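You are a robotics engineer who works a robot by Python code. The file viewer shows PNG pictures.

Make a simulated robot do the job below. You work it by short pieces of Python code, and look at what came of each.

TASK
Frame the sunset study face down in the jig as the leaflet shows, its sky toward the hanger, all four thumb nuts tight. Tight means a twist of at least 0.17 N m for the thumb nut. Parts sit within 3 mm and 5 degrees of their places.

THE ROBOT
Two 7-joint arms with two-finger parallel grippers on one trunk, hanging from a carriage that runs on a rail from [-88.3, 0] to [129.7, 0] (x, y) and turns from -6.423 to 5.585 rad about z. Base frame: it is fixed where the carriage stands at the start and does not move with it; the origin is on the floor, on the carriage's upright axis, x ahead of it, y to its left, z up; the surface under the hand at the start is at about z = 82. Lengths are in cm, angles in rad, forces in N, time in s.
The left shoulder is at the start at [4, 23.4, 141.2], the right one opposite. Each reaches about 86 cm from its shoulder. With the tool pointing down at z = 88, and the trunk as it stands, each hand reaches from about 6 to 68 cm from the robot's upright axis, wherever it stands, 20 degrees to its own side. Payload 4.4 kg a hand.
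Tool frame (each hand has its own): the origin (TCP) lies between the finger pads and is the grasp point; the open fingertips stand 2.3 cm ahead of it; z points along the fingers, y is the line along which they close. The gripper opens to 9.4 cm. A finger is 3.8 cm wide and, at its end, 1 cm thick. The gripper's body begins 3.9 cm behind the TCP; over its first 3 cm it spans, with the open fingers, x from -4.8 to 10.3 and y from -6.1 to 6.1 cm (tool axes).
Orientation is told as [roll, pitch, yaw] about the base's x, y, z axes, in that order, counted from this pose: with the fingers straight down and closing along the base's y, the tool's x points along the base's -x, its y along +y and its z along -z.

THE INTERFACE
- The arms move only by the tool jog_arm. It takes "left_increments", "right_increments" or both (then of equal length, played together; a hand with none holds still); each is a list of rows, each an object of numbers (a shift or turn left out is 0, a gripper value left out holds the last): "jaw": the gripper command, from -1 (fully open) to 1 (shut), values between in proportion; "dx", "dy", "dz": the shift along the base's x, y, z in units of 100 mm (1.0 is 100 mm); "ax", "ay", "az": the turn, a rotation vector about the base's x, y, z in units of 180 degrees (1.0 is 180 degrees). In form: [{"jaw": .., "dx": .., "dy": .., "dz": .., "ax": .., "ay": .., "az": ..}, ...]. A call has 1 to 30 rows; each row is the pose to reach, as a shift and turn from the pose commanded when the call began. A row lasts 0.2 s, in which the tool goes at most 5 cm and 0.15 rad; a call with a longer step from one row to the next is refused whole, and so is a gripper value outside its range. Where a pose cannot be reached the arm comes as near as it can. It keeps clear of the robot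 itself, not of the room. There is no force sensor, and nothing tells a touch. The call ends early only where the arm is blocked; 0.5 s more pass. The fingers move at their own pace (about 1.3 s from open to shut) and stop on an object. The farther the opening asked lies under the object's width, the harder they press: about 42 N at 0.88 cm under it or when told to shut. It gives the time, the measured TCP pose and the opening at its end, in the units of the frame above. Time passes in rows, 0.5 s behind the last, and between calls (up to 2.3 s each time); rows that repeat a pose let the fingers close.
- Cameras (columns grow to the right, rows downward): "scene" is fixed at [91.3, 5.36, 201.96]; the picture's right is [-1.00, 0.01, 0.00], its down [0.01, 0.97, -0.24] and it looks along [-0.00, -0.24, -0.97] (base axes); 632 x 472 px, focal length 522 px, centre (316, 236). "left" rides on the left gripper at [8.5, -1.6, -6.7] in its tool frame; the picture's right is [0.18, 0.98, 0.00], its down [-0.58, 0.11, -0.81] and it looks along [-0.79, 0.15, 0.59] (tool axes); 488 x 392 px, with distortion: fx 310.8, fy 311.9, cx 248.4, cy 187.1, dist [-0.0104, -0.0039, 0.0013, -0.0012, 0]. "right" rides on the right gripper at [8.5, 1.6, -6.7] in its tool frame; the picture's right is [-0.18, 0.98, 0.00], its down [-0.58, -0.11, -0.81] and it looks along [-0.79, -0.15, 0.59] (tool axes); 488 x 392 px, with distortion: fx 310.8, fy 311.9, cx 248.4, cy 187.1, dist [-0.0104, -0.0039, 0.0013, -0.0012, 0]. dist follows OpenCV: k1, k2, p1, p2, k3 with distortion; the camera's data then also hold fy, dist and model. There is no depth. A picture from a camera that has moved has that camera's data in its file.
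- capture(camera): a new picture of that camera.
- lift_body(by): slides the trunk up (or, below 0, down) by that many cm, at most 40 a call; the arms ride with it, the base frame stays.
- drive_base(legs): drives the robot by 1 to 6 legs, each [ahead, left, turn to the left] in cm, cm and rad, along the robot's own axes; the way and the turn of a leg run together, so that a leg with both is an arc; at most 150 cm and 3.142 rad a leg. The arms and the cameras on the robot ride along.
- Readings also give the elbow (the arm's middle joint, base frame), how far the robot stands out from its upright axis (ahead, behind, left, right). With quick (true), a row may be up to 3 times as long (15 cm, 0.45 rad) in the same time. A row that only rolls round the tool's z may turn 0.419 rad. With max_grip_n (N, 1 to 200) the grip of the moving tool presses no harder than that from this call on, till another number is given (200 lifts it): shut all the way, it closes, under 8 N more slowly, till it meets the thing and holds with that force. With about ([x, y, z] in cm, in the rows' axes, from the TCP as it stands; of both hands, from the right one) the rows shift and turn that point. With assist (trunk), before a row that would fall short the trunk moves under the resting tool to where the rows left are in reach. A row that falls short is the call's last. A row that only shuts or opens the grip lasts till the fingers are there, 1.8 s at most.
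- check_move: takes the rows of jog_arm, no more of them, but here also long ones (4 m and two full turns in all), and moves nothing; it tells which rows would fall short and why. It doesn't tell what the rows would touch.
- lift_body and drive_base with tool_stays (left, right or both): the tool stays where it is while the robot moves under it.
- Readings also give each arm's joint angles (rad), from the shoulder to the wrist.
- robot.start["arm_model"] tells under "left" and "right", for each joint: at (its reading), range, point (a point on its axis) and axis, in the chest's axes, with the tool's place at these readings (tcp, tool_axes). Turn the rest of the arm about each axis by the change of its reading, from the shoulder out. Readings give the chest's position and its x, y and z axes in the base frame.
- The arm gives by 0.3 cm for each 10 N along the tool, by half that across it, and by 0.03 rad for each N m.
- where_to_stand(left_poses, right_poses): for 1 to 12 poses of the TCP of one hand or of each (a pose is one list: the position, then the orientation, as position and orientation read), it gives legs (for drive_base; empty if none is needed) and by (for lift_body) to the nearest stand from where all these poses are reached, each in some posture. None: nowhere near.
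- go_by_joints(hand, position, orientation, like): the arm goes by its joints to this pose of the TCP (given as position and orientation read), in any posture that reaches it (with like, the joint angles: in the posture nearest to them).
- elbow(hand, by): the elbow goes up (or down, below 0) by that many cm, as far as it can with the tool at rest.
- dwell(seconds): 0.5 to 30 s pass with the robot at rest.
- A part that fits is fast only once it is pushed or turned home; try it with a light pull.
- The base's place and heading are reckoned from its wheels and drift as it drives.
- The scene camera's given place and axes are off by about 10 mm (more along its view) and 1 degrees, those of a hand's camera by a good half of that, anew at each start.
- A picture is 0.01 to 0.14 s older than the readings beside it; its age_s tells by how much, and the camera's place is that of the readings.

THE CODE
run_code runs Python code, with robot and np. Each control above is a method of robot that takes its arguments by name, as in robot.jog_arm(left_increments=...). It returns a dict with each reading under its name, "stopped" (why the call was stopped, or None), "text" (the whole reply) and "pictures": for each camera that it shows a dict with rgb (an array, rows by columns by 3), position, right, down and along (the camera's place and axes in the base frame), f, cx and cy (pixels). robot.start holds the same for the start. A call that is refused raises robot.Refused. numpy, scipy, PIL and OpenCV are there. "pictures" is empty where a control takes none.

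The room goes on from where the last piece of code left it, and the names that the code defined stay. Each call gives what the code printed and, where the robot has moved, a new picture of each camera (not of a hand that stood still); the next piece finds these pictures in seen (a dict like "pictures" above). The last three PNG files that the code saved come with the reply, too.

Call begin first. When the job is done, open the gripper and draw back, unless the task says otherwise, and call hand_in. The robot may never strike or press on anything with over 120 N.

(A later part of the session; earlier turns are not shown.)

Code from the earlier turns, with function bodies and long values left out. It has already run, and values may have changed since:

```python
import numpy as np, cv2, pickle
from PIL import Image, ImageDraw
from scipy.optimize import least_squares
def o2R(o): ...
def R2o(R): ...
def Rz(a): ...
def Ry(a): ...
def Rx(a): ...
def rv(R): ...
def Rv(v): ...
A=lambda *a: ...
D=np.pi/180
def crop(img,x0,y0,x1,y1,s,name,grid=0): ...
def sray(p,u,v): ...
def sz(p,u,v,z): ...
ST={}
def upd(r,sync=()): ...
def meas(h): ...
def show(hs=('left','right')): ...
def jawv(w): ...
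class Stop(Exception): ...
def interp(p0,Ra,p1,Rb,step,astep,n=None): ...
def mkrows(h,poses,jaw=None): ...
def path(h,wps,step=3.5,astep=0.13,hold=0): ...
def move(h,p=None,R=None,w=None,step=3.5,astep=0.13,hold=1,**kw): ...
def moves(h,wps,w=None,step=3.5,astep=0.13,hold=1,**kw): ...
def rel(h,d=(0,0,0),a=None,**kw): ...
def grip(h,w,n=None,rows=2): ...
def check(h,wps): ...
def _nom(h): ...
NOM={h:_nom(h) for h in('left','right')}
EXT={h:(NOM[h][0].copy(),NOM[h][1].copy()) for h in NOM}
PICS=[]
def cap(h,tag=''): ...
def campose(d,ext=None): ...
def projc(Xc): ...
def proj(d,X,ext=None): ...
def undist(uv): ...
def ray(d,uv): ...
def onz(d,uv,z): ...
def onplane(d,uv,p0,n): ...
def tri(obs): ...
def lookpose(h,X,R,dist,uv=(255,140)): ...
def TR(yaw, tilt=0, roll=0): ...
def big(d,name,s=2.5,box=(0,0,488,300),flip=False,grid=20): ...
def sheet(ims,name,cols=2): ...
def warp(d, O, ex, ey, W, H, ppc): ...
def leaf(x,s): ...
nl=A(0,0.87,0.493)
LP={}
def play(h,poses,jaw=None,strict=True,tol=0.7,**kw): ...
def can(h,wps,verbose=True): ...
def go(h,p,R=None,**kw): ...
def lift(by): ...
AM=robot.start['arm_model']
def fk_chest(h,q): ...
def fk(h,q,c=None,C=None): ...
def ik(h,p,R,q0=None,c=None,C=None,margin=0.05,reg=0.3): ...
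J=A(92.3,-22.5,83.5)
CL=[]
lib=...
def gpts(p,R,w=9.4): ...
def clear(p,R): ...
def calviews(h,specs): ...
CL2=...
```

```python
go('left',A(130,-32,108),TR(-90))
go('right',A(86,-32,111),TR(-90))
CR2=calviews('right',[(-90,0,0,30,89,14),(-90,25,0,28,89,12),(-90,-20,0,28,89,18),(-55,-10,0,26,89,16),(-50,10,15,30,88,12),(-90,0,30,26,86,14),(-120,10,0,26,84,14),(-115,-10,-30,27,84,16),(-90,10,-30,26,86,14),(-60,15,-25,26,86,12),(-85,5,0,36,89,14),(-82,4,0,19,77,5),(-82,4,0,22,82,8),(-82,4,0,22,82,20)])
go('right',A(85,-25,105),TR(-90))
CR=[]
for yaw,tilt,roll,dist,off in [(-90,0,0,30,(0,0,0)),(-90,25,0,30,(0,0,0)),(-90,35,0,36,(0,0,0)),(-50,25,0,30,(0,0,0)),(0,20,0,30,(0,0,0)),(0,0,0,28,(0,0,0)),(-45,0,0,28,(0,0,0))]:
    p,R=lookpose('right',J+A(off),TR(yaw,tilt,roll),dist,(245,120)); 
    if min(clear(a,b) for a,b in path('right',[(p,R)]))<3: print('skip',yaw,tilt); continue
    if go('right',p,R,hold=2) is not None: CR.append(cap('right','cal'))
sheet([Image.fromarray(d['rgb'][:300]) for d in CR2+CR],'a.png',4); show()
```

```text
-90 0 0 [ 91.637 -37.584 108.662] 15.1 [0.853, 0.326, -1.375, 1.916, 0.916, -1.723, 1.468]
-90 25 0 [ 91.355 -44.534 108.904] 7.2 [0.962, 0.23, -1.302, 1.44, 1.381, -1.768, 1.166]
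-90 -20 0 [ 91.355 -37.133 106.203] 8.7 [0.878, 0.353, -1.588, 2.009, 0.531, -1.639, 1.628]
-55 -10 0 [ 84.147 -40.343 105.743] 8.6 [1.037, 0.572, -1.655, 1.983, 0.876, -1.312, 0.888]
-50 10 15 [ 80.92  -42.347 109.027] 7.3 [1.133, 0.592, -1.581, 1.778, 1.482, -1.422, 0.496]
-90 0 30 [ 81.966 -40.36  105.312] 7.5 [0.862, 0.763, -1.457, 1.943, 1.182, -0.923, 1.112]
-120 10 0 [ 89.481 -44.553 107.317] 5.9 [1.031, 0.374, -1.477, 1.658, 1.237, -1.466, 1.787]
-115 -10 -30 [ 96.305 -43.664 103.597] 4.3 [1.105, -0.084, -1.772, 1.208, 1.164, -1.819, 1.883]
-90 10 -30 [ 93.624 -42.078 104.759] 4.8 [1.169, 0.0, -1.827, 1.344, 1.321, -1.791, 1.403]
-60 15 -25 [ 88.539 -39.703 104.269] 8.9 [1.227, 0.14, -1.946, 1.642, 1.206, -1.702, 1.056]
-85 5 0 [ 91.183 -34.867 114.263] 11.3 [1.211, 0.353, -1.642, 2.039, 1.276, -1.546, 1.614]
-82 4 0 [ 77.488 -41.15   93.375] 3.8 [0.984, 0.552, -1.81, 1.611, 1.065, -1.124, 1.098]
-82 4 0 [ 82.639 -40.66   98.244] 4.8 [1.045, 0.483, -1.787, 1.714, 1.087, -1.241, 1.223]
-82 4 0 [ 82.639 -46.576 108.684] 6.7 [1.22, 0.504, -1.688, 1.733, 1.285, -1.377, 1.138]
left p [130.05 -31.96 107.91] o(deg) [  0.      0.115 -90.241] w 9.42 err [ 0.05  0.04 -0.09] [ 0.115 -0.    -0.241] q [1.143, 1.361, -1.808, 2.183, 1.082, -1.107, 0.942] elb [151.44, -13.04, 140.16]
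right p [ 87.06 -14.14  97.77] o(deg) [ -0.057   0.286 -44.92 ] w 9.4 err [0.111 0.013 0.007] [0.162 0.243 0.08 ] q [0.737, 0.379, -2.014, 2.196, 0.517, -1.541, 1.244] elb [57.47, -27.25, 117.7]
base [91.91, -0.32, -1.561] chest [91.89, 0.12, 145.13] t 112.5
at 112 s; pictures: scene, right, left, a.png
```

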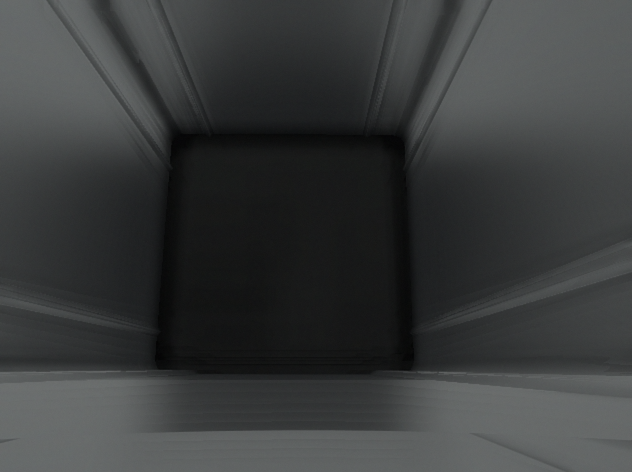

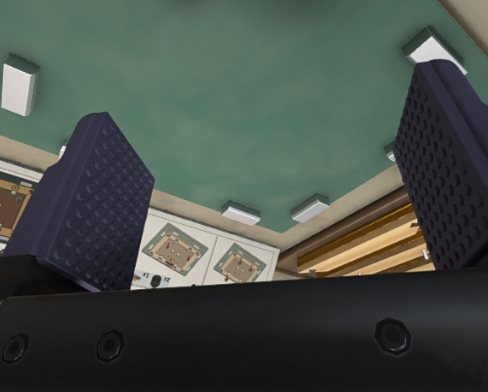

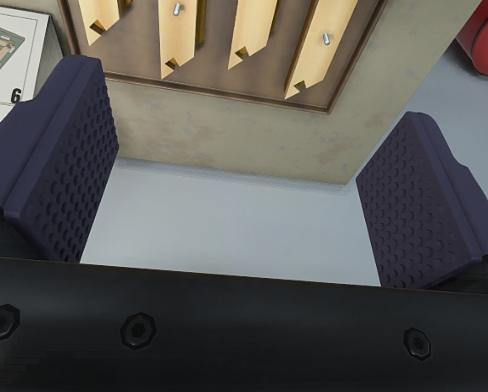

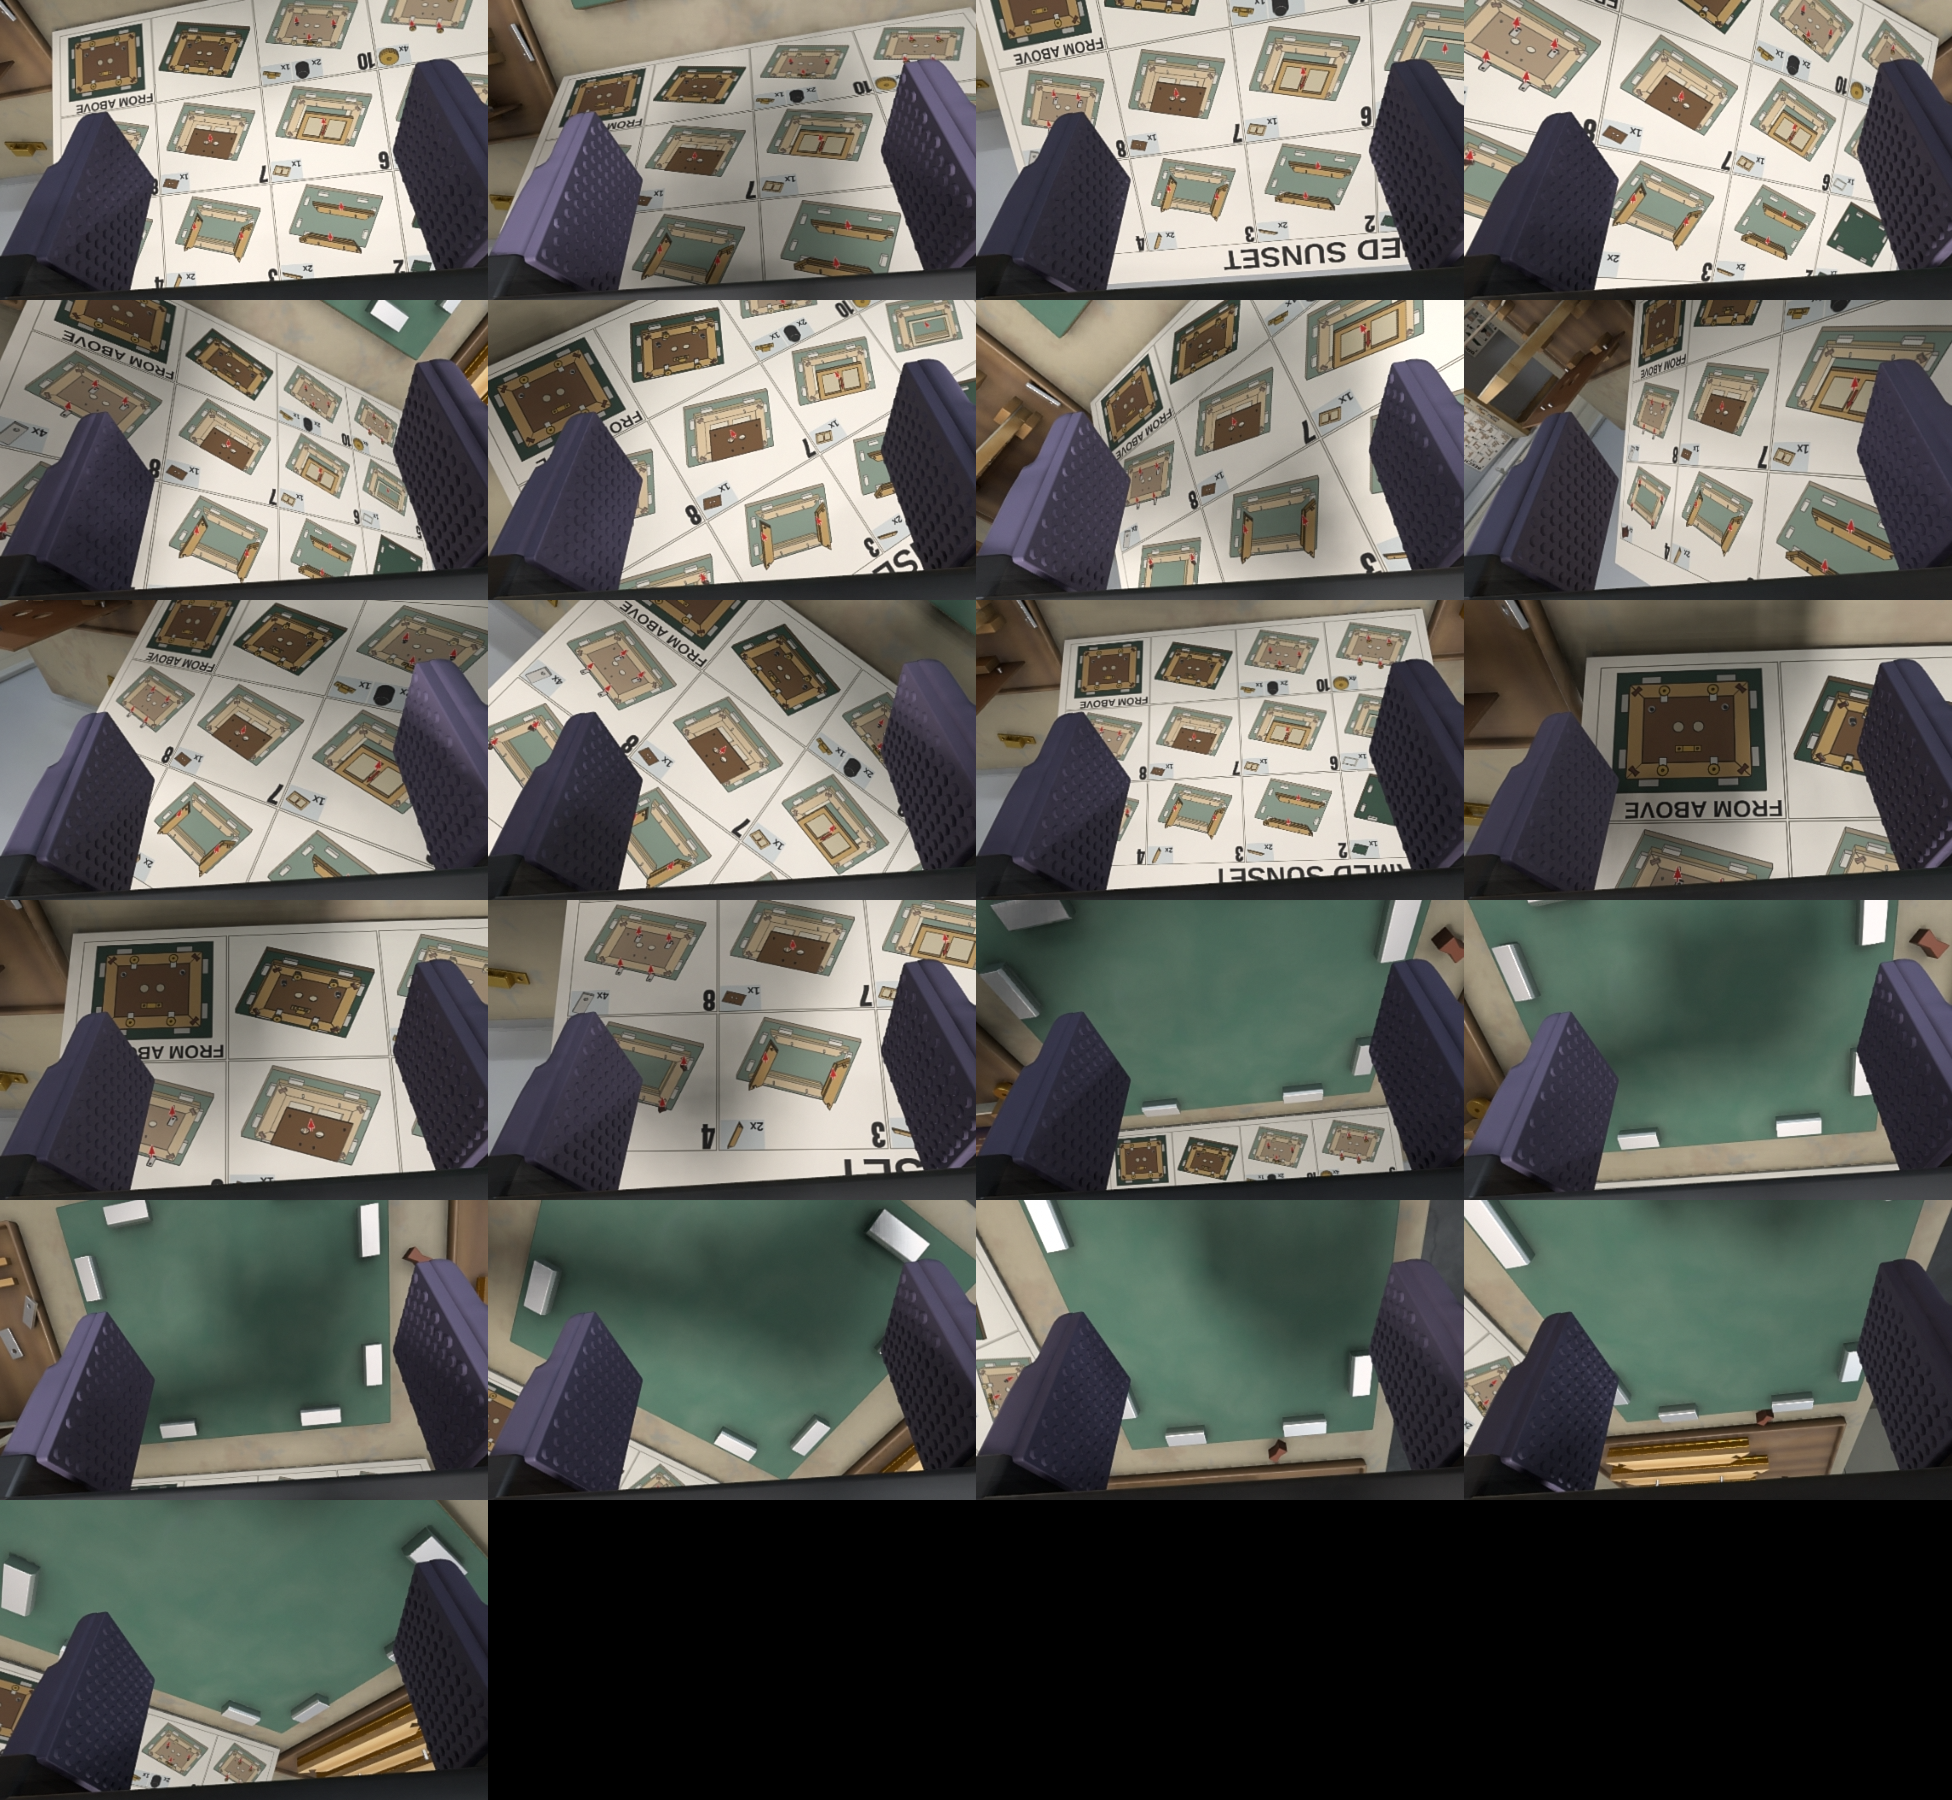

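```python
pickle.dump(PICS,open('pics.pkl','wb'))
def fmask(h):
    m=np.full((392,488),255,np.uint8)
    if h=='left':
        polys=[[(0,115),(30,92),(60,50),(105,52),(124,150),(84,262),(384,282),(352,178),(405,106),(435,110),(460,160),(488,185),(488,392),(0,392)]]
    else:
        polys=[[(0,245),(40,165),(55,158),(78,110),(110,107),(160,180),(136,286),(430,266),(388,150),(412,56),(458,56),(488,95),(488,392),(0,392)]]
    for p in polys: cv2.fillPoly(m,[np.array(p,np.int32)],0)
    m[:3]=0;m[:,:3]=0;m[:,-3:]=0
    return m
FM={h:fmask(h) for h in('left','right')}
V=[LP[k] for k in LP]+CL2+CR2
PPC=16; LO=leaf(114,31); LX=A(-1,0,0); LY=A(0,0.493,-0.87); LY/=np.linalg.norm(LY)
def wv(d,O,ex,ey):
    g=cv2.cvtColor(warp(d,O,ex,ey,44,32,PPC),cv2.COLOR_RGB2GRAY)
    dd=dict(d); dd['rgb']=FM[d['h']]; m=warp(dd,O,ex,ey,44,32,PPC)
    m=cv2.erode((m>250).astype(np.uint8),np.ones((9,9),np.uint8)); return g,m
sift=cv2.SIFT_create(contrastThreshold=0.02)
F=[]
for d in V:
    g,m=wv(d,LO,LX,LY); k,de=sift.detectAndCompute(g,m); xy=np.array([a.pt for a in k])
    X=LO+((xy[:,:1]+.5)/PPC)*LX+((xy[:,1:]+.5)/PPC)*LY; F.append((xy/PPC,de,proj(d,X)))
MT=[]
for i in range(len(V)):
    for j in range(i+1,len(V)):
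        a,b=F[i],F[j]
        dd=((a[1]**2).sum(1)[:,None]+(b[1]**2).sum(1)[None]-2*a[1]@b[1].T); far=np.linalg.norm(a[0][:,None]-b[0][None],axis=2)>3.5; dd[far]=1e9
        o=np.argsort(dd,1)[:,:2]; r_=np.arange(len(dd)); ok=(dd[r_,o[:,0]]<0.5*dd[r_,o[:,1]])&(dd[r_,o[:,0]]<6e4)
        if ok.sum()<20: continue
        ia=r_[ok]; ib=o[ok,0]; H,inl=cv2.findHomography(a[0][ia],b[0][ib],cv2.RANSAC,0.09); inl=inl.ravel()>0
        if inl.sum()<20: continue
        sel=np.random.permutation(np.where(inl)[0])[:30]; MT.append((i,j,a[2][ia[sel]],b[2][ib[sel]]))
print(len(V),len(MT))
I=np.concatenate([[m[0]]*len(m[2]) for m in MT]); Jx=np.concatenate([[m[1]]*len(m[2]) for m in MT]); Ua=undist(np.concatenate([m[2] for m in MT])); Ub=undist(np.concatenate([m[3] for m in MT]))
def unpack(x):
    ext={h:(NOM[h][0]+x[6*k:6*k+3],NOM[h][1]@Rv(x[6*k+3:6*k+6])) for k,h in enumerate(('left','right'))}
    Rl=Rv(LX*x[13]+LY*x[14]); n=Rl@np.cross(LX,LY); p0=leaf(92,15)+n*x[12]
    return ext,p0,n,x[15:].reshape(-1,6)
def res(x):
    ext,p0,n,dl=unpack(x); C=[];RR=[]
    for d,e in zip(V,dl):
        R=Rv(e[3:])@d['R']; t=d['t']+e[:3]; te,Re=ext[d['h']]; C.append(t+R@te); RR.append(R@Re)
    C=np.array(C);RR=np.array(RR)
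    def bp(idx,U):
        v=np.einsum('nij,nj->ni',RR[idx],U); s=((p0-C[idx])@n)/(v@n); return C[idx]+v*s[:,None],s
    Xa,sa=bp(I,Ua); Xb,sb=bp(Jx,Ub); e=(Xa-Xb)/((sa+sb)/2/311*1.0)[:,None]
    return np.r_[e@LX,e@LY,(dl[:,:3]/0.07).ravel(),(dl[:,3:]/0.002).ravel(),x[[0,1,2,6,7,8]]/0.6,x[[3,4,5,9,10,11]]/0.015]
import time; t0=time.time()
sol=least_squares(res,np.zeros(15+6*len(V)),x_scale='jac',loss='soft_l1',f_scale=2,max_nfev=15); print(time.time()-t0)
ext,p0,n,dl=unpack(sol.x); print('rms px',np.sqrt(np.mean(sol.fun[:2*len(I)]**2)))
cov=np.linalg.inv(sol.jac.T@sol.jac)
print(sol.x[:15]); print(np.sqrt(np.diag(cov))[:15]); print(p0,n)
for d,e in zip(V,dl): print(d['h'],e[:3],e[3:]/D,' vs cmd',d['t']+e[:3]-d['cmd'][0],rv(Rv(e[3:])@d['R']@d['cmd'][1].T)/D)
```

```text
36 475
14.46671986579895
rms px 0.29719921396332105
[-0.254  0.154  0.15  -0.001  0.    -0.004 -0.078 -0.228  0.122 -0.001 -0.003  0.003 -0.622 -0.008  0.003]
[0.091 0.055 0.1   0.001 0.001 0.001 0.093 0.055 0.1   0.001 0.001 0.001 0.063 0.001 0.001]
[ 92.002 -49.856  95.361] [-0.003 -0.866 -0.5  ]
left [ 0.909 -0.517  0.145] [-0.391  0.285  0.054]  vs cmd [ 0.923 -0.399  0.096] [-0.495  0.298 -0.438]
left [ 0.226 -0.395  0.165] [-0.326  0.128 -0.051]  vs cmd [ 0.261 -0.357  0.106] [-0.43   0.142 -0.428]
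left [-0.188 -0.442  0.076] [-0.389  0.271 -0.128]  vs cmd [-0.163 -0.225  0.107] [-0.493  0.285 -0.505]
left [-0.835 -0.367  0.086] [-0.228  0.267 -0.13 ]  vs cmd [-0.67  -0.309  0.006] [-0.332  0.281 -0.506]
left [-0.678 -0.147 -0.355] [-0.166  0.329 -0.202]  vs cmd [-0.614 -0.037 -0.398] [-0.253  0.457 -0.571]
left [-0.133 -0.207 -0.35 ] [-0.131  0.3   -0.099]  vs cmd [-0.028 -0.078 -0.384] [-0.234  0.314 -0.475]
left [ 0.179 -0.182 -0.413] [-0.101  0.262 -0.048]  vs cmd [ 0.453 -0.173 -0.376] [-0.205  0.277 -0.424]
left [ 0.822 -0.13  -0.173] [-0.233  0.12   0.001]  vs cmd [ 1.006 -0.141 -0.216] [-0.32   0.248 -0.368]
left [ 0.86   0.108 -0.657] [-0.166  0.309 -0.118]  vs cmd [ 1.085  0.029 -0.744] [-0.269  0.323 -0.494]
left [ 0.285  0.025 -0.712] [0.088 0.114 0.076]  vs cmd [ 0.49   0.046 -0.759] [-0.015  0.129 -0.301]
left [-0.13  -0.053 -0.686] [ 0.03   0.386 -0.197]  vs cmd [-0.025  0.038 -0.623] [-0.074  0.401 -0.573]
left [-0.624  0.051 -0.744] [ 0.166  0.357 -0.1  ]  vs cmd [ 3.001  0.142 -0.661] [ 0.175  0.356 -0.477]
left [0.103 0.057 0.172] [0.042 0.047 0.014]  vs cmd [0.101 0.15  0.19 ] [ 0.156  0.047 -0.112]
left [ 0.099 -0.078 -0.027] [-0.002  0.029  0.03 ]  vs cmd [0.083 0.104 0.047] [ 0.037  0.236 -0.228]
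left [0.152 0.1   0.212] [-0.127  0.007  0.076]  vs cmd [0.055 0.097 0.091] [-0.237 -0.047  0.084]
left [0.294 0.115 0.185] [ 0.191  0.162 -0.147]  vs cmd [0.233 0.099 0.101] [ 0.061  0.323 -0.233]
left [ 0.446 -0.066  0.096] [-0.229  0.042 -0.047]  vs cmd [0.52  0.05  0.002] [-0.057 -0.05   0.056]
left [ 0.426 -0.145  0.046] [-0.359 -0.116  0.012]  vs cmd [ 0.382 -0.096 -0.071] [-0.052 -0.134  0.051]
left [ 0.273 -0.199 -0.069] [-0.241 -0.018 -0.279]  vs cmd [ 0.306 -0.056 -0.207] [-0.284 -0.125 -0.238]
left [ 0.291 -0.022 -0.193] [-0.098  0.069 -0.145]  vs cmd [ 0.238  0.069 -0.218] [-0.129  0.159 -0.027]
left [ 0.31   0.018 -0.209] [ 0.145 -0.036  0.135]  vs cmd [ 0.265  0.267 -0.288] [ 0.004 -0.189 -0.068]
left [0.176 0.28  0.553] [0.136 0.038 0.061]  vs cmd [0.108 0.295 0.545] [0.012 0.106 0.127]
right [ 0.005 -0.004 -0.057] [ 0.124 -0.051  0.075]  vs cmd [-0.033  0.07   0.191] [ 0.353 -0.222  0.407]
right [-0.008  0.025 -0.03 ] [-0.139 -0.16  -0.045]  vs cmd [-0.023  0.028 -0.074] [ 0.301 -0.469  0.257]
right [-0.008  0.007  0.035] [-0.01  -0.024 -0.051]  vs cmd [-0.043 -0.029  0.072] [0.395 0.085 0.3  ]
right [-0.091 -0.115 -0.032] [-0.158 -0.064 -0.067]  vs cmd [-0.098 -0.172  0.055] [ 0.357 -0.046  0.265]
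right [-0.215 -0.02  -0.089] [-0.078 -0.177 -0.159]  vs cmd [-0.286 -0.093  0.065] [ 0.248 -0.433  0.381]
right [-0.275  0.03  -0.125] [-0.047 -0.053 -0.089]  vs cmd [-0.301  0.03  -0.087] [0.01  0.039 0.071]
right [-0.163  0.005 -0.104] [-0.091  0.043 -0.043]  vs cmd [-0.164  0.008  0.009] [ 0.153 -0.161  0.314]
right [-0.132  0.074 -0.011] [0.029 0.039 0.001]  vs cmd [-0.046 -0.012  0.112] [ 0.104 -0.282  0.283]
right [-0.058 -0.201 -0.066] [-0.088 -0.077  0.189]  vs cmd [-0.071 -0.023  0.005] [ 0.455 -0.222  0.266]
right [-0.161 -0.141 -0.13 ] [-0.068 -0.033 -0.001]  vs cmd [-0.189 -0.018 -0.049] [ 0.332 -0.013  0.361]
right [-0.004  0.177  0.513] [ 0.03   0.043 -0.049]  vs cmd [-0.067  0.144  0.45 ] [0.591 0.036 0.262]
right [-0.65   0.015 -0.933] [-0.195  0.236 -0.182]  vs cmd [-0.638  0.025 -0.858] [ 0.237  0.124 -0.128]
right [-0.409 -0.121 -0.48 ] [-0.024  0.178 -0.048]  vs cmd [-0.308  0.099 -0.434] [0.408 0.066 0.006]
right [-0.397 -0.31  -0.075] [-0.303  0.092 -0.028]  vs cmd [-0.527 -0.203  0.051] [ 0.128 -0.02   0.026]
at 112 s; pictures: none, as the robot has not moved
```

```python
def gn(f,x,it=8,eps=1e-6,verbose=True):
    for k in range(it):
        r=f(x); Jm=np.empty((len(r),len(x)))
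        for i in range(len(x)):
            y=x.copy(); y[i]+=eps; Jm[:,i]=(f(y)-r)/eps
        H=Jm.T@Jm; dx=-np.linalg.solve(H,Jm.T@r); x=x+dx
        if verbose: print(k,(r@r).round(1),np.abs(dx).max().round(4))
        if np.abs(dx).max()<1e-3: break
    return x,np.linalg.inv(H),f(x)
x,cov,r=gn(res,np.zeros(15+6*len(V)))
ext,p0,n,dl=unpack(x); print('rms px',np.sqrt(np.mean(r[:2*len(I)]**2)))
print(x[:15]); print(np.sqrt(np.diag(cov))[:15]); print(p0,n)
for d,e in zip(V,dl): print(d['h'],e[:3],e[3:]/D,' vs cmd',d['t']+e[:3]-d['cmd'][0],rv(Rv(e[3:])@d['R']@d['cmd'][1].T)/D)
```

```text
0 3161062.4 1.1154
1 47059.9 0.1126
2 2369.8 0.0018
3 2363.4 0.0
rms px 0.2830549549717116
[-1.001  0.084  0.854 -0.003 -0.003 -0.009 -0.836 -0.538  0.963 -0.005 -0.002  0.    -0.837 -0.007  0.002]
[0.042 0.038 0.047 0.001 0.001 0.001 0.044 0.039 0.049 0.001 0.001 0.001 0.038 0.001 0.001]
[ 92.001 -49.669  95.468] [-0.002 -0.866 -0.5  ]
left [ 0.056 -0.078 -0.011] [0.012 0.115 0.099]  vs cmd [ 0.07   0.039 -0.06 ] [-0.091  0.13  -0.393]
left [-0.038  0.043  0.056] [ 0.019  0.068 -0.043]  vs cmd [-0.004  0.081 -0.003] [-0.084  0.083 -0.419]
left [ 0.049 -0.041 -0.004] [ 0.014  0.028 -0.028]  vs cmd [0.073 0.176 0.027] [-0.089  0.042 -0.405]
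left [-0.063  0.021  0.011] [ 0.086 -0.022 -0.004]  vs cmd [ 0.102  0.078 -0.068] [-0.016 -0.007 -0.38 ]
left [ 0.054  0.013 -0.034] [ 0.011 -0.05  -0.024]  vs cmd [ 0.119  0.122 -0.077] [-0.076  0.078 -0.393]
left [ 0.077  0.002 -0.024] [ 0.002  0.076 -0.009]  vs cmd [ 0.181  0.131 -0.057] [-0.101  0.091 -0.386]
left [-0.14   0.049 -0.117] [ 0.029  0.132 -0.029]  vs cmd [ 0.135  0.058 -0.08 ] [-0.074  0.147 -0.406]
left [-0.049  0.067  0.047] [ 0.012  0.072 -0.044]  vs cmd [0.135 0.056 0.004] [-0.075  0.2   -0.413]
left [-0.08   0.082  0.016] [ 0.025  0.077 -0.014]  vs cmd [ 0.145  0.003 -0.071] [-0.078  0.092 -0.391]
left [-0.059  0.031 -0.005] [0.047 0.016 0.023]  vs cmd [ 0.145  0.052 -0.052] [-0.056  0.031 -0.354]
left [ 0.044 -0.069  0.03 ] [-0.012  0.087 -0.048]  vs cmd [0.149 0.022 0.093] [-0.115  0.102 -0.425]
left [-0.08   0.011 -0.026] [0.043 0.076 0.017]  vs cmd [3.545 0.102 0.057] [ 0.053  0.074 -0.359]
left [-0.007 -0.045 -0.014] [ 0.014 -0.089  0.062]  vs cmd [-0.008  0.048  0.004] [ 0.129 -0.089 -0.064]
left [-0.023 -0.041 -0.081] [ 0.101 -0.096  0.003]  vs cmd [-0.039  0.141 -0.007] [ 0.14   0.112 -0.255]
left [0.064 0.046 0.043] [-0.023 -0.063  0.106]  vs cmd [-0.032  0.044 -0.078] [-0.133 -0.117  0.114]
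left [-0.015  0.043  0.076] [ 0.015 -0.022 -0.003]  vs cmd [-0.076  0.027 -0.008] [-0.115  0.139 -0.09 ]
left [-0.033 -0.082 -0.042] [-0.101 -0.078 -0.099]  vs cmd [ 0.041  0.034 -0.137] [ 0.071 -0.169  0.004]
left [0.06  0.051 0.033] [-0.083 -0.051 -0.009]  vs cmd [ 0.015  0.1   -0.084] [ 0.223 -0.069  0.029]
left [-0.016 -0.023  0.025] [-0.032 -0.127  0.012]  vs cmd [ 0.017  0.119 -0.112] [-0.075 -0.234  0.053]
left [ 0.053  0.042 -0.014] [-0.052 -0.083 -0.059]  vs cmd [-0.     0.132 -0.039] [-0.083  0.007  0.059]
left [ 0.038 -0.098  0.008] [-0.006 -0.045  0.001]  vs cmd [-0.006  0.15  -0.07 ] [-0.147 -0.198 -0.203]
left [0.076 0.066 0.044] [-0.062 -0.101  0.083]  vs cmd [0.008 0.081 0.037] [-0.186 -0.033  0.149]
right [ 0.011 -0.082 -0.122] [ 0.138 -0.02   0.064]  vs cmd [-0.026 -0.008  0.127] [ 0.368 -0.192  0.395]
right [0.026 0.074 0.063] [-0.107 -0.065 -0.072]  vs cmd [0.011 0.078 0.019] [ 0.333 -0.374  0.229]
right [ 0.007  0.022 -0.037] [ 0.079 -0.038 -0.019]  vs cmd [-0.028 -0.015  0.   ] [0.483 0.071 0.332]
right [-0.021  0.04   0.01 ] [-0.061  0.005  0.013]  vs cmd [-0.028 -0.017  0.097] [0.454 0.023 0.344]
right [ 0.001  0.019 -0.036] [ 0.021 -0.052 -0.085]  vs cmd [-0.07  -0.055  0.117] [ 0.348 -0.308  0.454]
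right [-0.051  0.063  0.058] [-0.028 -0.11   0.057]  vs cmd [-0.077  0.062  0.096] [ 0.029 -0.018  0.217]
right [0.067 0.023 0.012] [-0.068 -0.043 -0.035]  vs cmd [0.066 0.026 0.124] [ 0.176 -0.247  0.321]
right [-0.029  0.102 -0.033] [ 0.03  -0.028 -0.061]  vs cmd [0.056 0.016 0.091] [ 0.104 -0.349  0.221]
right [ 0.048 -0.154 -0.018] [ 0.    -0.015  0.061]  vs cmd [0.035 0.024 0.053] [ 0.543 -0.16   0.138]
right [-0.036 -0.067  0.013] [-0.042  0.048 -0.035]  vs cmd [-0.065  0.056  0.094] [0.358 0.067 0.327]
right [0.011 0.007 0.149] [-0.075  0.108 -0.074]  vs cmd [-0.052 -0.026  0.086] [0.486 0.101 0.237]
right [-0.004 -0.004 -0.095] [-0.005  0.042  0.06 ]  vs cmd [ 0.008  0.006 -0.021] [ 0.426 -0.07   0.114]
right [-0.033 -0.1    0.069] [-0.042  0.09   0.066]  vs cmd [0.068 0.12  0.115] [ 0.39  -0.022  0.12 ]
right [ 0.036 -0.028 -0.053] [0.044 0.063 0.015]  vs cmd [-0.093  0.078  0.074] [ 0.476 -0.049  0.069]
at 112 s; pictures: none, as the robot has not moved
```

```python
xs=x.copy(); Ua0,Ub0=Ua.copy(),Ub.copy(); hl=np.array([d['h']=='left' for d in V])
def res2(y):
    global Ua,Ub
    Ua=Ua0.copy();Ub=Ub0.copy()
    for U,idx in((Ua,I),(Ub,Jx)):
        U[:,:2]*=np.where(hl[idx],1+y[-2],1+y[-1])[:,None]
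    return res(y[:-2])
y,cov2,r2=gn(res2,np.r_[xs,0,0]); print(y[:15],y[-2:],np.sqrt(np.diag(cov2))[-2:]); Ua,Ub=Ua0,Ub0
for h in ext: EXT[h]=ext[h]; print(h,ext[h][0])
ims=[]
for h,d in(('left',CL2[0]),('right',CR2[0])):
    im=crop(d['rgb'],0,0,488,300,2,'t.png'); dr=ImageDraw.Draw(im)
    for e,col in((NOM,(255,0,0)),(EXT,(0,255,0))):
        for sy in(-1,1):
            L=np.array([(1.9,sy*4.7,-2),(1.9,sy*4.7,2.3),(-1.9,sy*4.7,2.3),(-1.9,sy*4.7,-2)]); uv=(proj(d,d['t']+L@d['R'].T,e)+.5)*2
            dr.line([tuple(a) for a in uv],fill=col)
    ims.append(im)
sheet(ims,'a.png',1)
```

```text
0 2363.4 0.0212
1 2361.7 0.0
[-0.98   0.08   0.836 -0.003 -0.003 -0.009 -0.825 -0.534  0.955 -0.005 -0.002  0.    -0.843 -0.008  0.002] [-0.001 -0.001] [0.001 0.001]
left [ 7.499 -1.516 -5.846]
right [ 7.664  1.062 -5.737]
at 112 s; pictures: t.png, a.png
```

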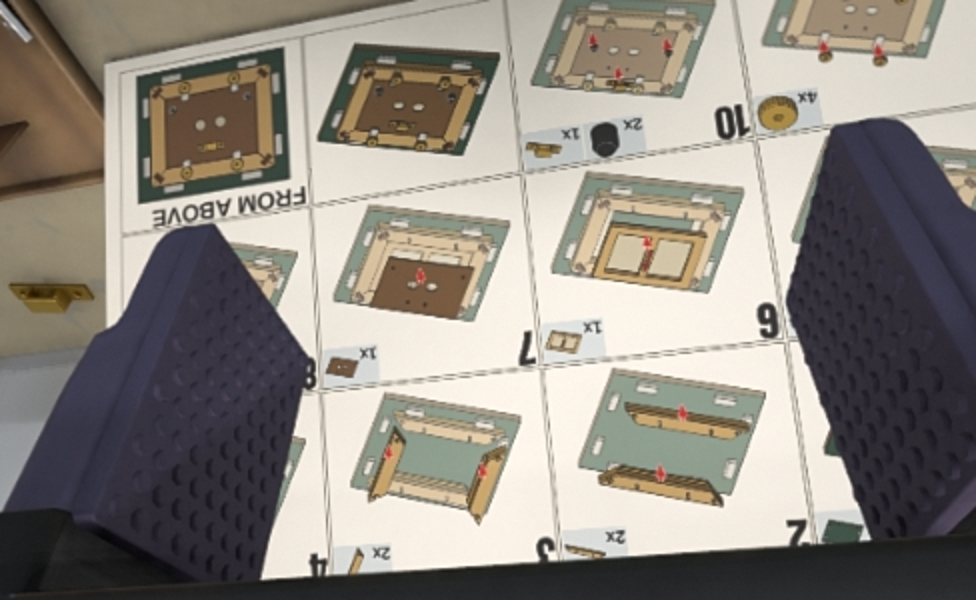

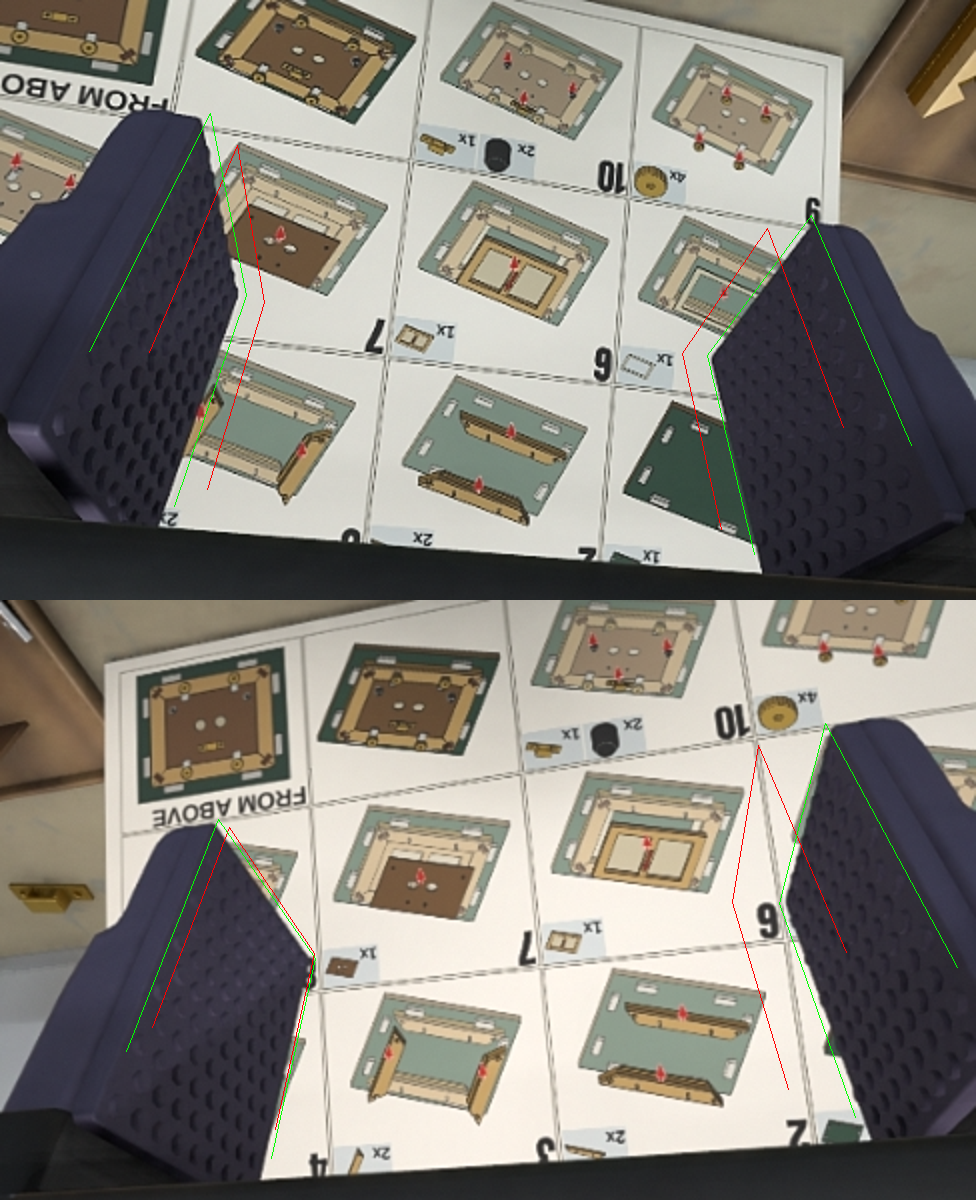

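```python
lib=r'''
import os
def ortho(d,cx,cy,W,H,z,ppc=30,grid=1,name=None,lines=False,gain=1.0):
    # drawn like the scene camera: right=-x, down=+y
    img=warp(d,(cx+W/2,cy-H/2,z),(-1,0,0),(0,1,0),W,H,ppc)
    if gain!=1: img=np.clip(img.astype(float)*gain,0,255).astype(np.uint8)
    im=Image.fromarray(img); dr=ImageDraw.Draw(im)
    if grid:
        for X in np.arange(np.ceil((cx-W/2)/grid)*grid,cx+W/2,grid):
            u=(cx+W/2-X)*ppc; dr.line([(u,0),(u,7)],fill=(255,0,0)); dr.text((u-8,8),'%g'%X,fill=(255,0,0))
            for Y in np.arange(np.ceil((cy-H/2)/grid)*grid,cy+H/2,grid):
                v=(Y-cy+H/2)*ppc
                if lines: dr.line([(u-2,v),(u+2,v)],fill=(255,0,0)); dr.line([(u,v-2),(u,v+2)],fill=(255,0,0))
        for Y in np.arange(np.ceil((cy-H/2)/grid)*grid,cy+H/2,grid):
            v=(Y-cy+H/2)*ppc; dr.line([(0,v),(7,v)],fill=(255,0,0)); dr.text((9,v-5),'%g'%Y,fill=(255,0,0))
    im.info['o']=(cx+W/2,cy-H/2,ppc)
    if name: im.save(name)
    return im
def big(d,name=None,s=2.5,box=(0,0,488,300),flip=False,grid=20,polys=(),gain=1.0,pts=()):
    img=d['rgb']
    if gain!=1: img=np.clip(255*(img/255.)**(1/gain),0,255).astype(np.uint8)
    x0,y0,x1,y1=[int(v) for v in (max(box[0],0),max(box[1],0),min(box[2],img.shape[1]),min(box[3],img.shape[0]))]
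    im=Image.fromarray(img[y0:y1,x0:x1]).resize((int((x1-x0)*s),int((y1-y0)*s)),Image.BICUBIC); dr=ImageDraw.Draw(im)
    for k,L in enumerate(polys):
        col=(0,255,255)
        if isinstance(L,tuple): L,col=L
        uv=(proj(d,np.array(L))-(x0,y0)+.5)*s; dr.line([tuple(a) for a in uv],fill=col)
    for X in pts:
        u,v=(proj(d,X)[0]-(x0,y0)+.5)*s; dr.line([(u-5,v),(u+5,v)],fill=(255,0,255)); dr.line([(u,v-5),(u,v+5)],fill=(255,0,255))
    if flip: im=im.rotate(180)
    elif grid:
        for x in range(-(-x0//grid)*grid,x1,grid):
            dr.line([((x-x0+.5)*s,0),((x-x0+.5)*s,8)],fill=(255,0,0)); dr.text(((x-x0+.5)*s+2,8),str(x),fill=(255,0,0))
        for y in range(-(-y0//grid)*grid,y1,grid):
            dr.line([(0,(y-y0+.5)*s),(8,(y-y0+.5)*s)],fill=(255,0,0)); dr.text((10,(y-y0+.5)*s-5),str(y),fill=(255,0,0))
    if name: im.save(name)
    return im
def around(d,X,r=50,s=6,**kw):
    u,v=proj(d,X)[0]; return big(d,s=s,box=(u-r,v-r,u+r,v+r),grid=10,**kw)
'''
open('lib7.py','w').write(lib); exec(lib)
pickle.dump(EXT,open('ext.pkl','wb'))
sheet([ortho(d,92,-22.5,38,32,84.5,22,2,lines=True) for d in (CL[2],CR[2],CL[4],CR[4])],'a.png')
```

```text
at 112 s; pictures: a.png
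```

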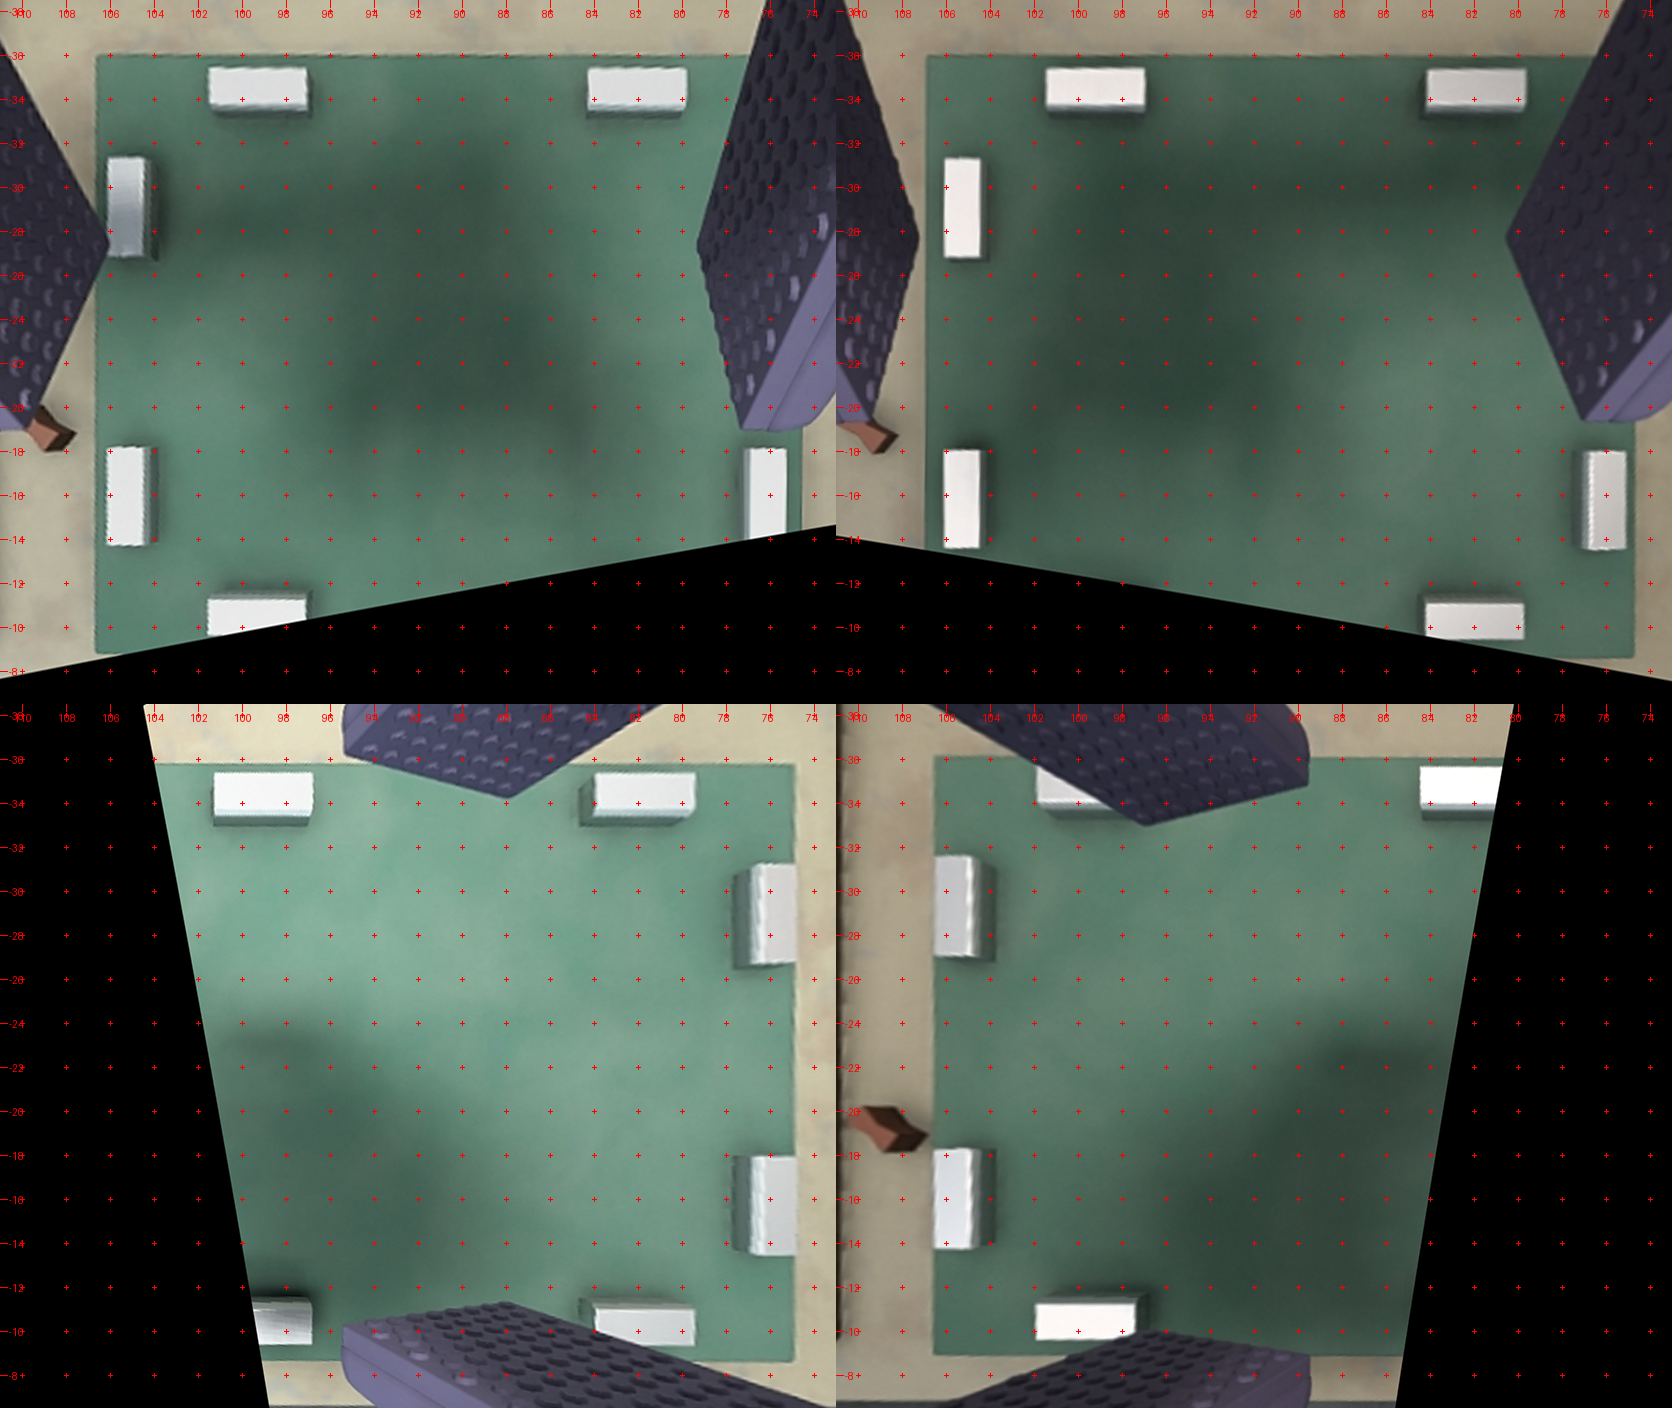

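```python
def look(h,X,yaw,tilt,dist,roll=0,uv=(245,130),tag='',minc=2.5):
    p,R=lookpose(h,X,TR(yaw,tilt,roll),dist,uv)
    c=min(clear(a,b) for a,b in path(h,[(p,R)])[1:])
    if c<minc: print('too close',p,c); return None
    if go(h,p,R,hold=2) is None: return None
    return cap(h,tag)
go('right',A(75,-15,108),TR(-90))
SL=[look('left',A(129,-33,85),-90,35,32),look('left',A(129,-33,85),-180,25,32),look('left',A(129,-25,85),-180,0,24),look('left',A(140,-20,84),-90,30,30),look('left',A(129,-22,85),-90,0,22)]
sheet([big(d,s=1.6) for d in SL if d],'a.png'); show()
```

```text
right right hand would fall short: row 2 (row 2: joint 4 at its end (1 is at the shoulder); short by 4.5 cm and 0.227 rad; the last pose is in reach with the trunk moved by 5.0 cm; with assist the robot looks for a place from which the rows are in reach)
left p [128.2  -14.48  95.09] o(deg) [  0.229   0.    -89.84 ] w 9.42 err [ 0.096  0.068 -0.021] [ 0.    -0.229  0.16 ] q [0.771, 1.288, -2.103, 2.192, 0.335, -0.862, 1.489] elb [150.59, -11.44, 134.86]
right p [ 87.03 -14.12  97.82] o(deg) [ -0.057   0.286 -44.805] w 9.4 err [0.081 0.033 0.057] [0.162 0.243 0.195] q [0.737, 0.379, -2.014, 2.194, 0.517, -1.539, 1.243] elb [57.44, -27.45, 117.98]
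base [91.91, -0.32, -1.561] chest [91.92, -0.04, 145.31] t 123.3
at 123 s; pictures: scene, left, a.png
```

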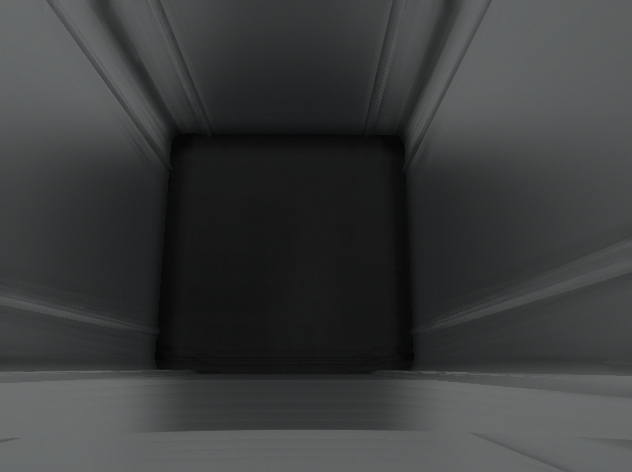

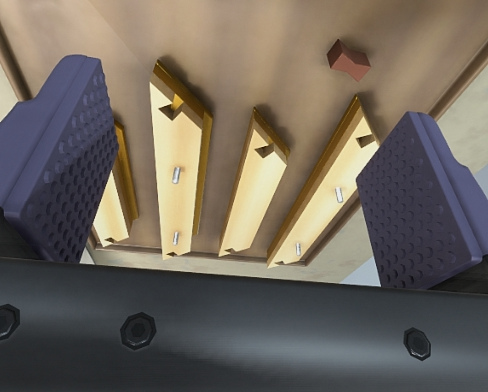

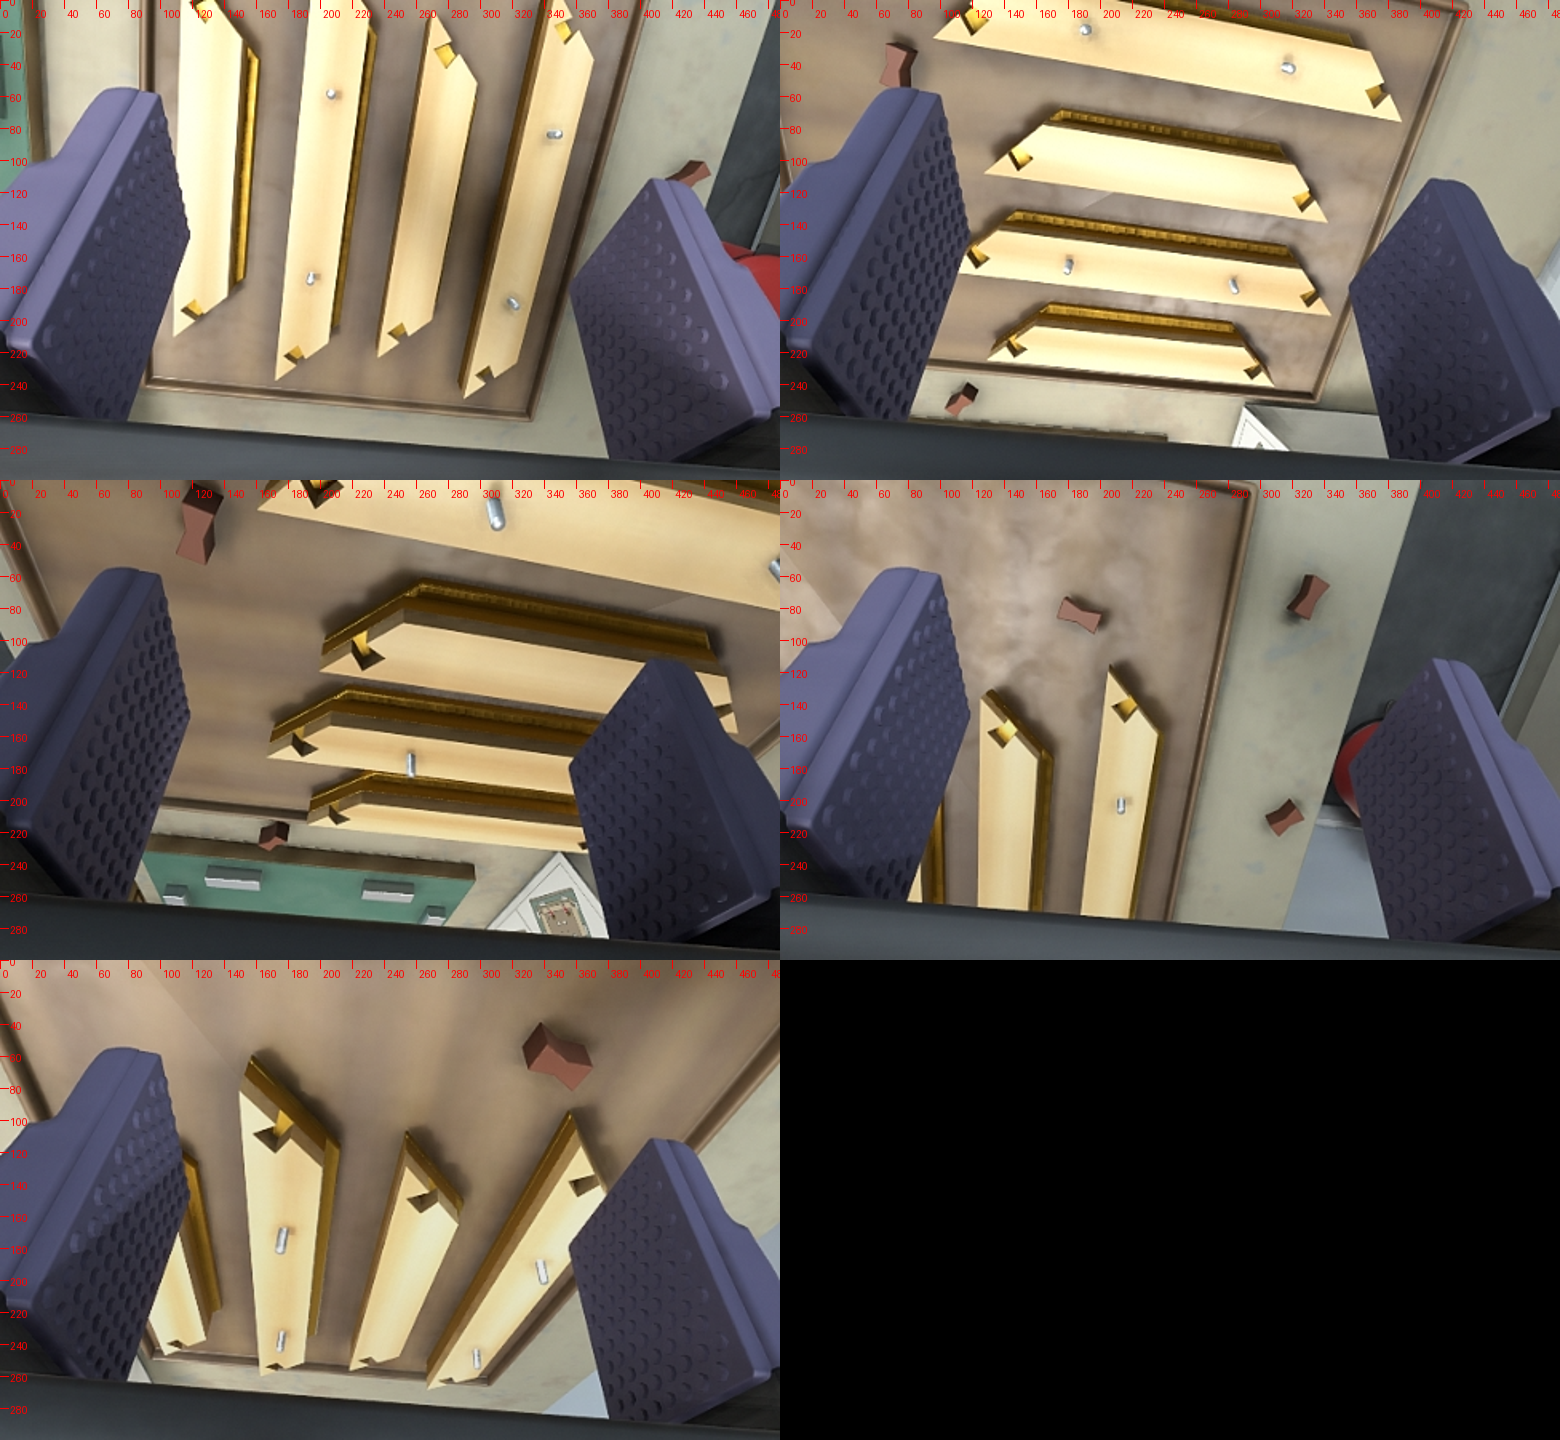

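```python
print(tri([(SL[0],(172.5,237)),(SL[1],(344,196.5)),(SL[4],(162,259.5))]))
print(tri([(SL[1],(128,108)),(SL[2],(200,119)),(SL[4],(250,125))]))
sheet([ortho(d,127,-33,34,30,85.0,26,2,lines=True) for d in (SL[0],SL[1])],'a.png')
```

```text
(array([122.83 , -45.624,  85.203]), [0.9, 0.5, 0.4])
(array([129.418, -21.508,  84.851]), [0.4, 0.5, 0.3])
at 123 s; pictures: a.png
```

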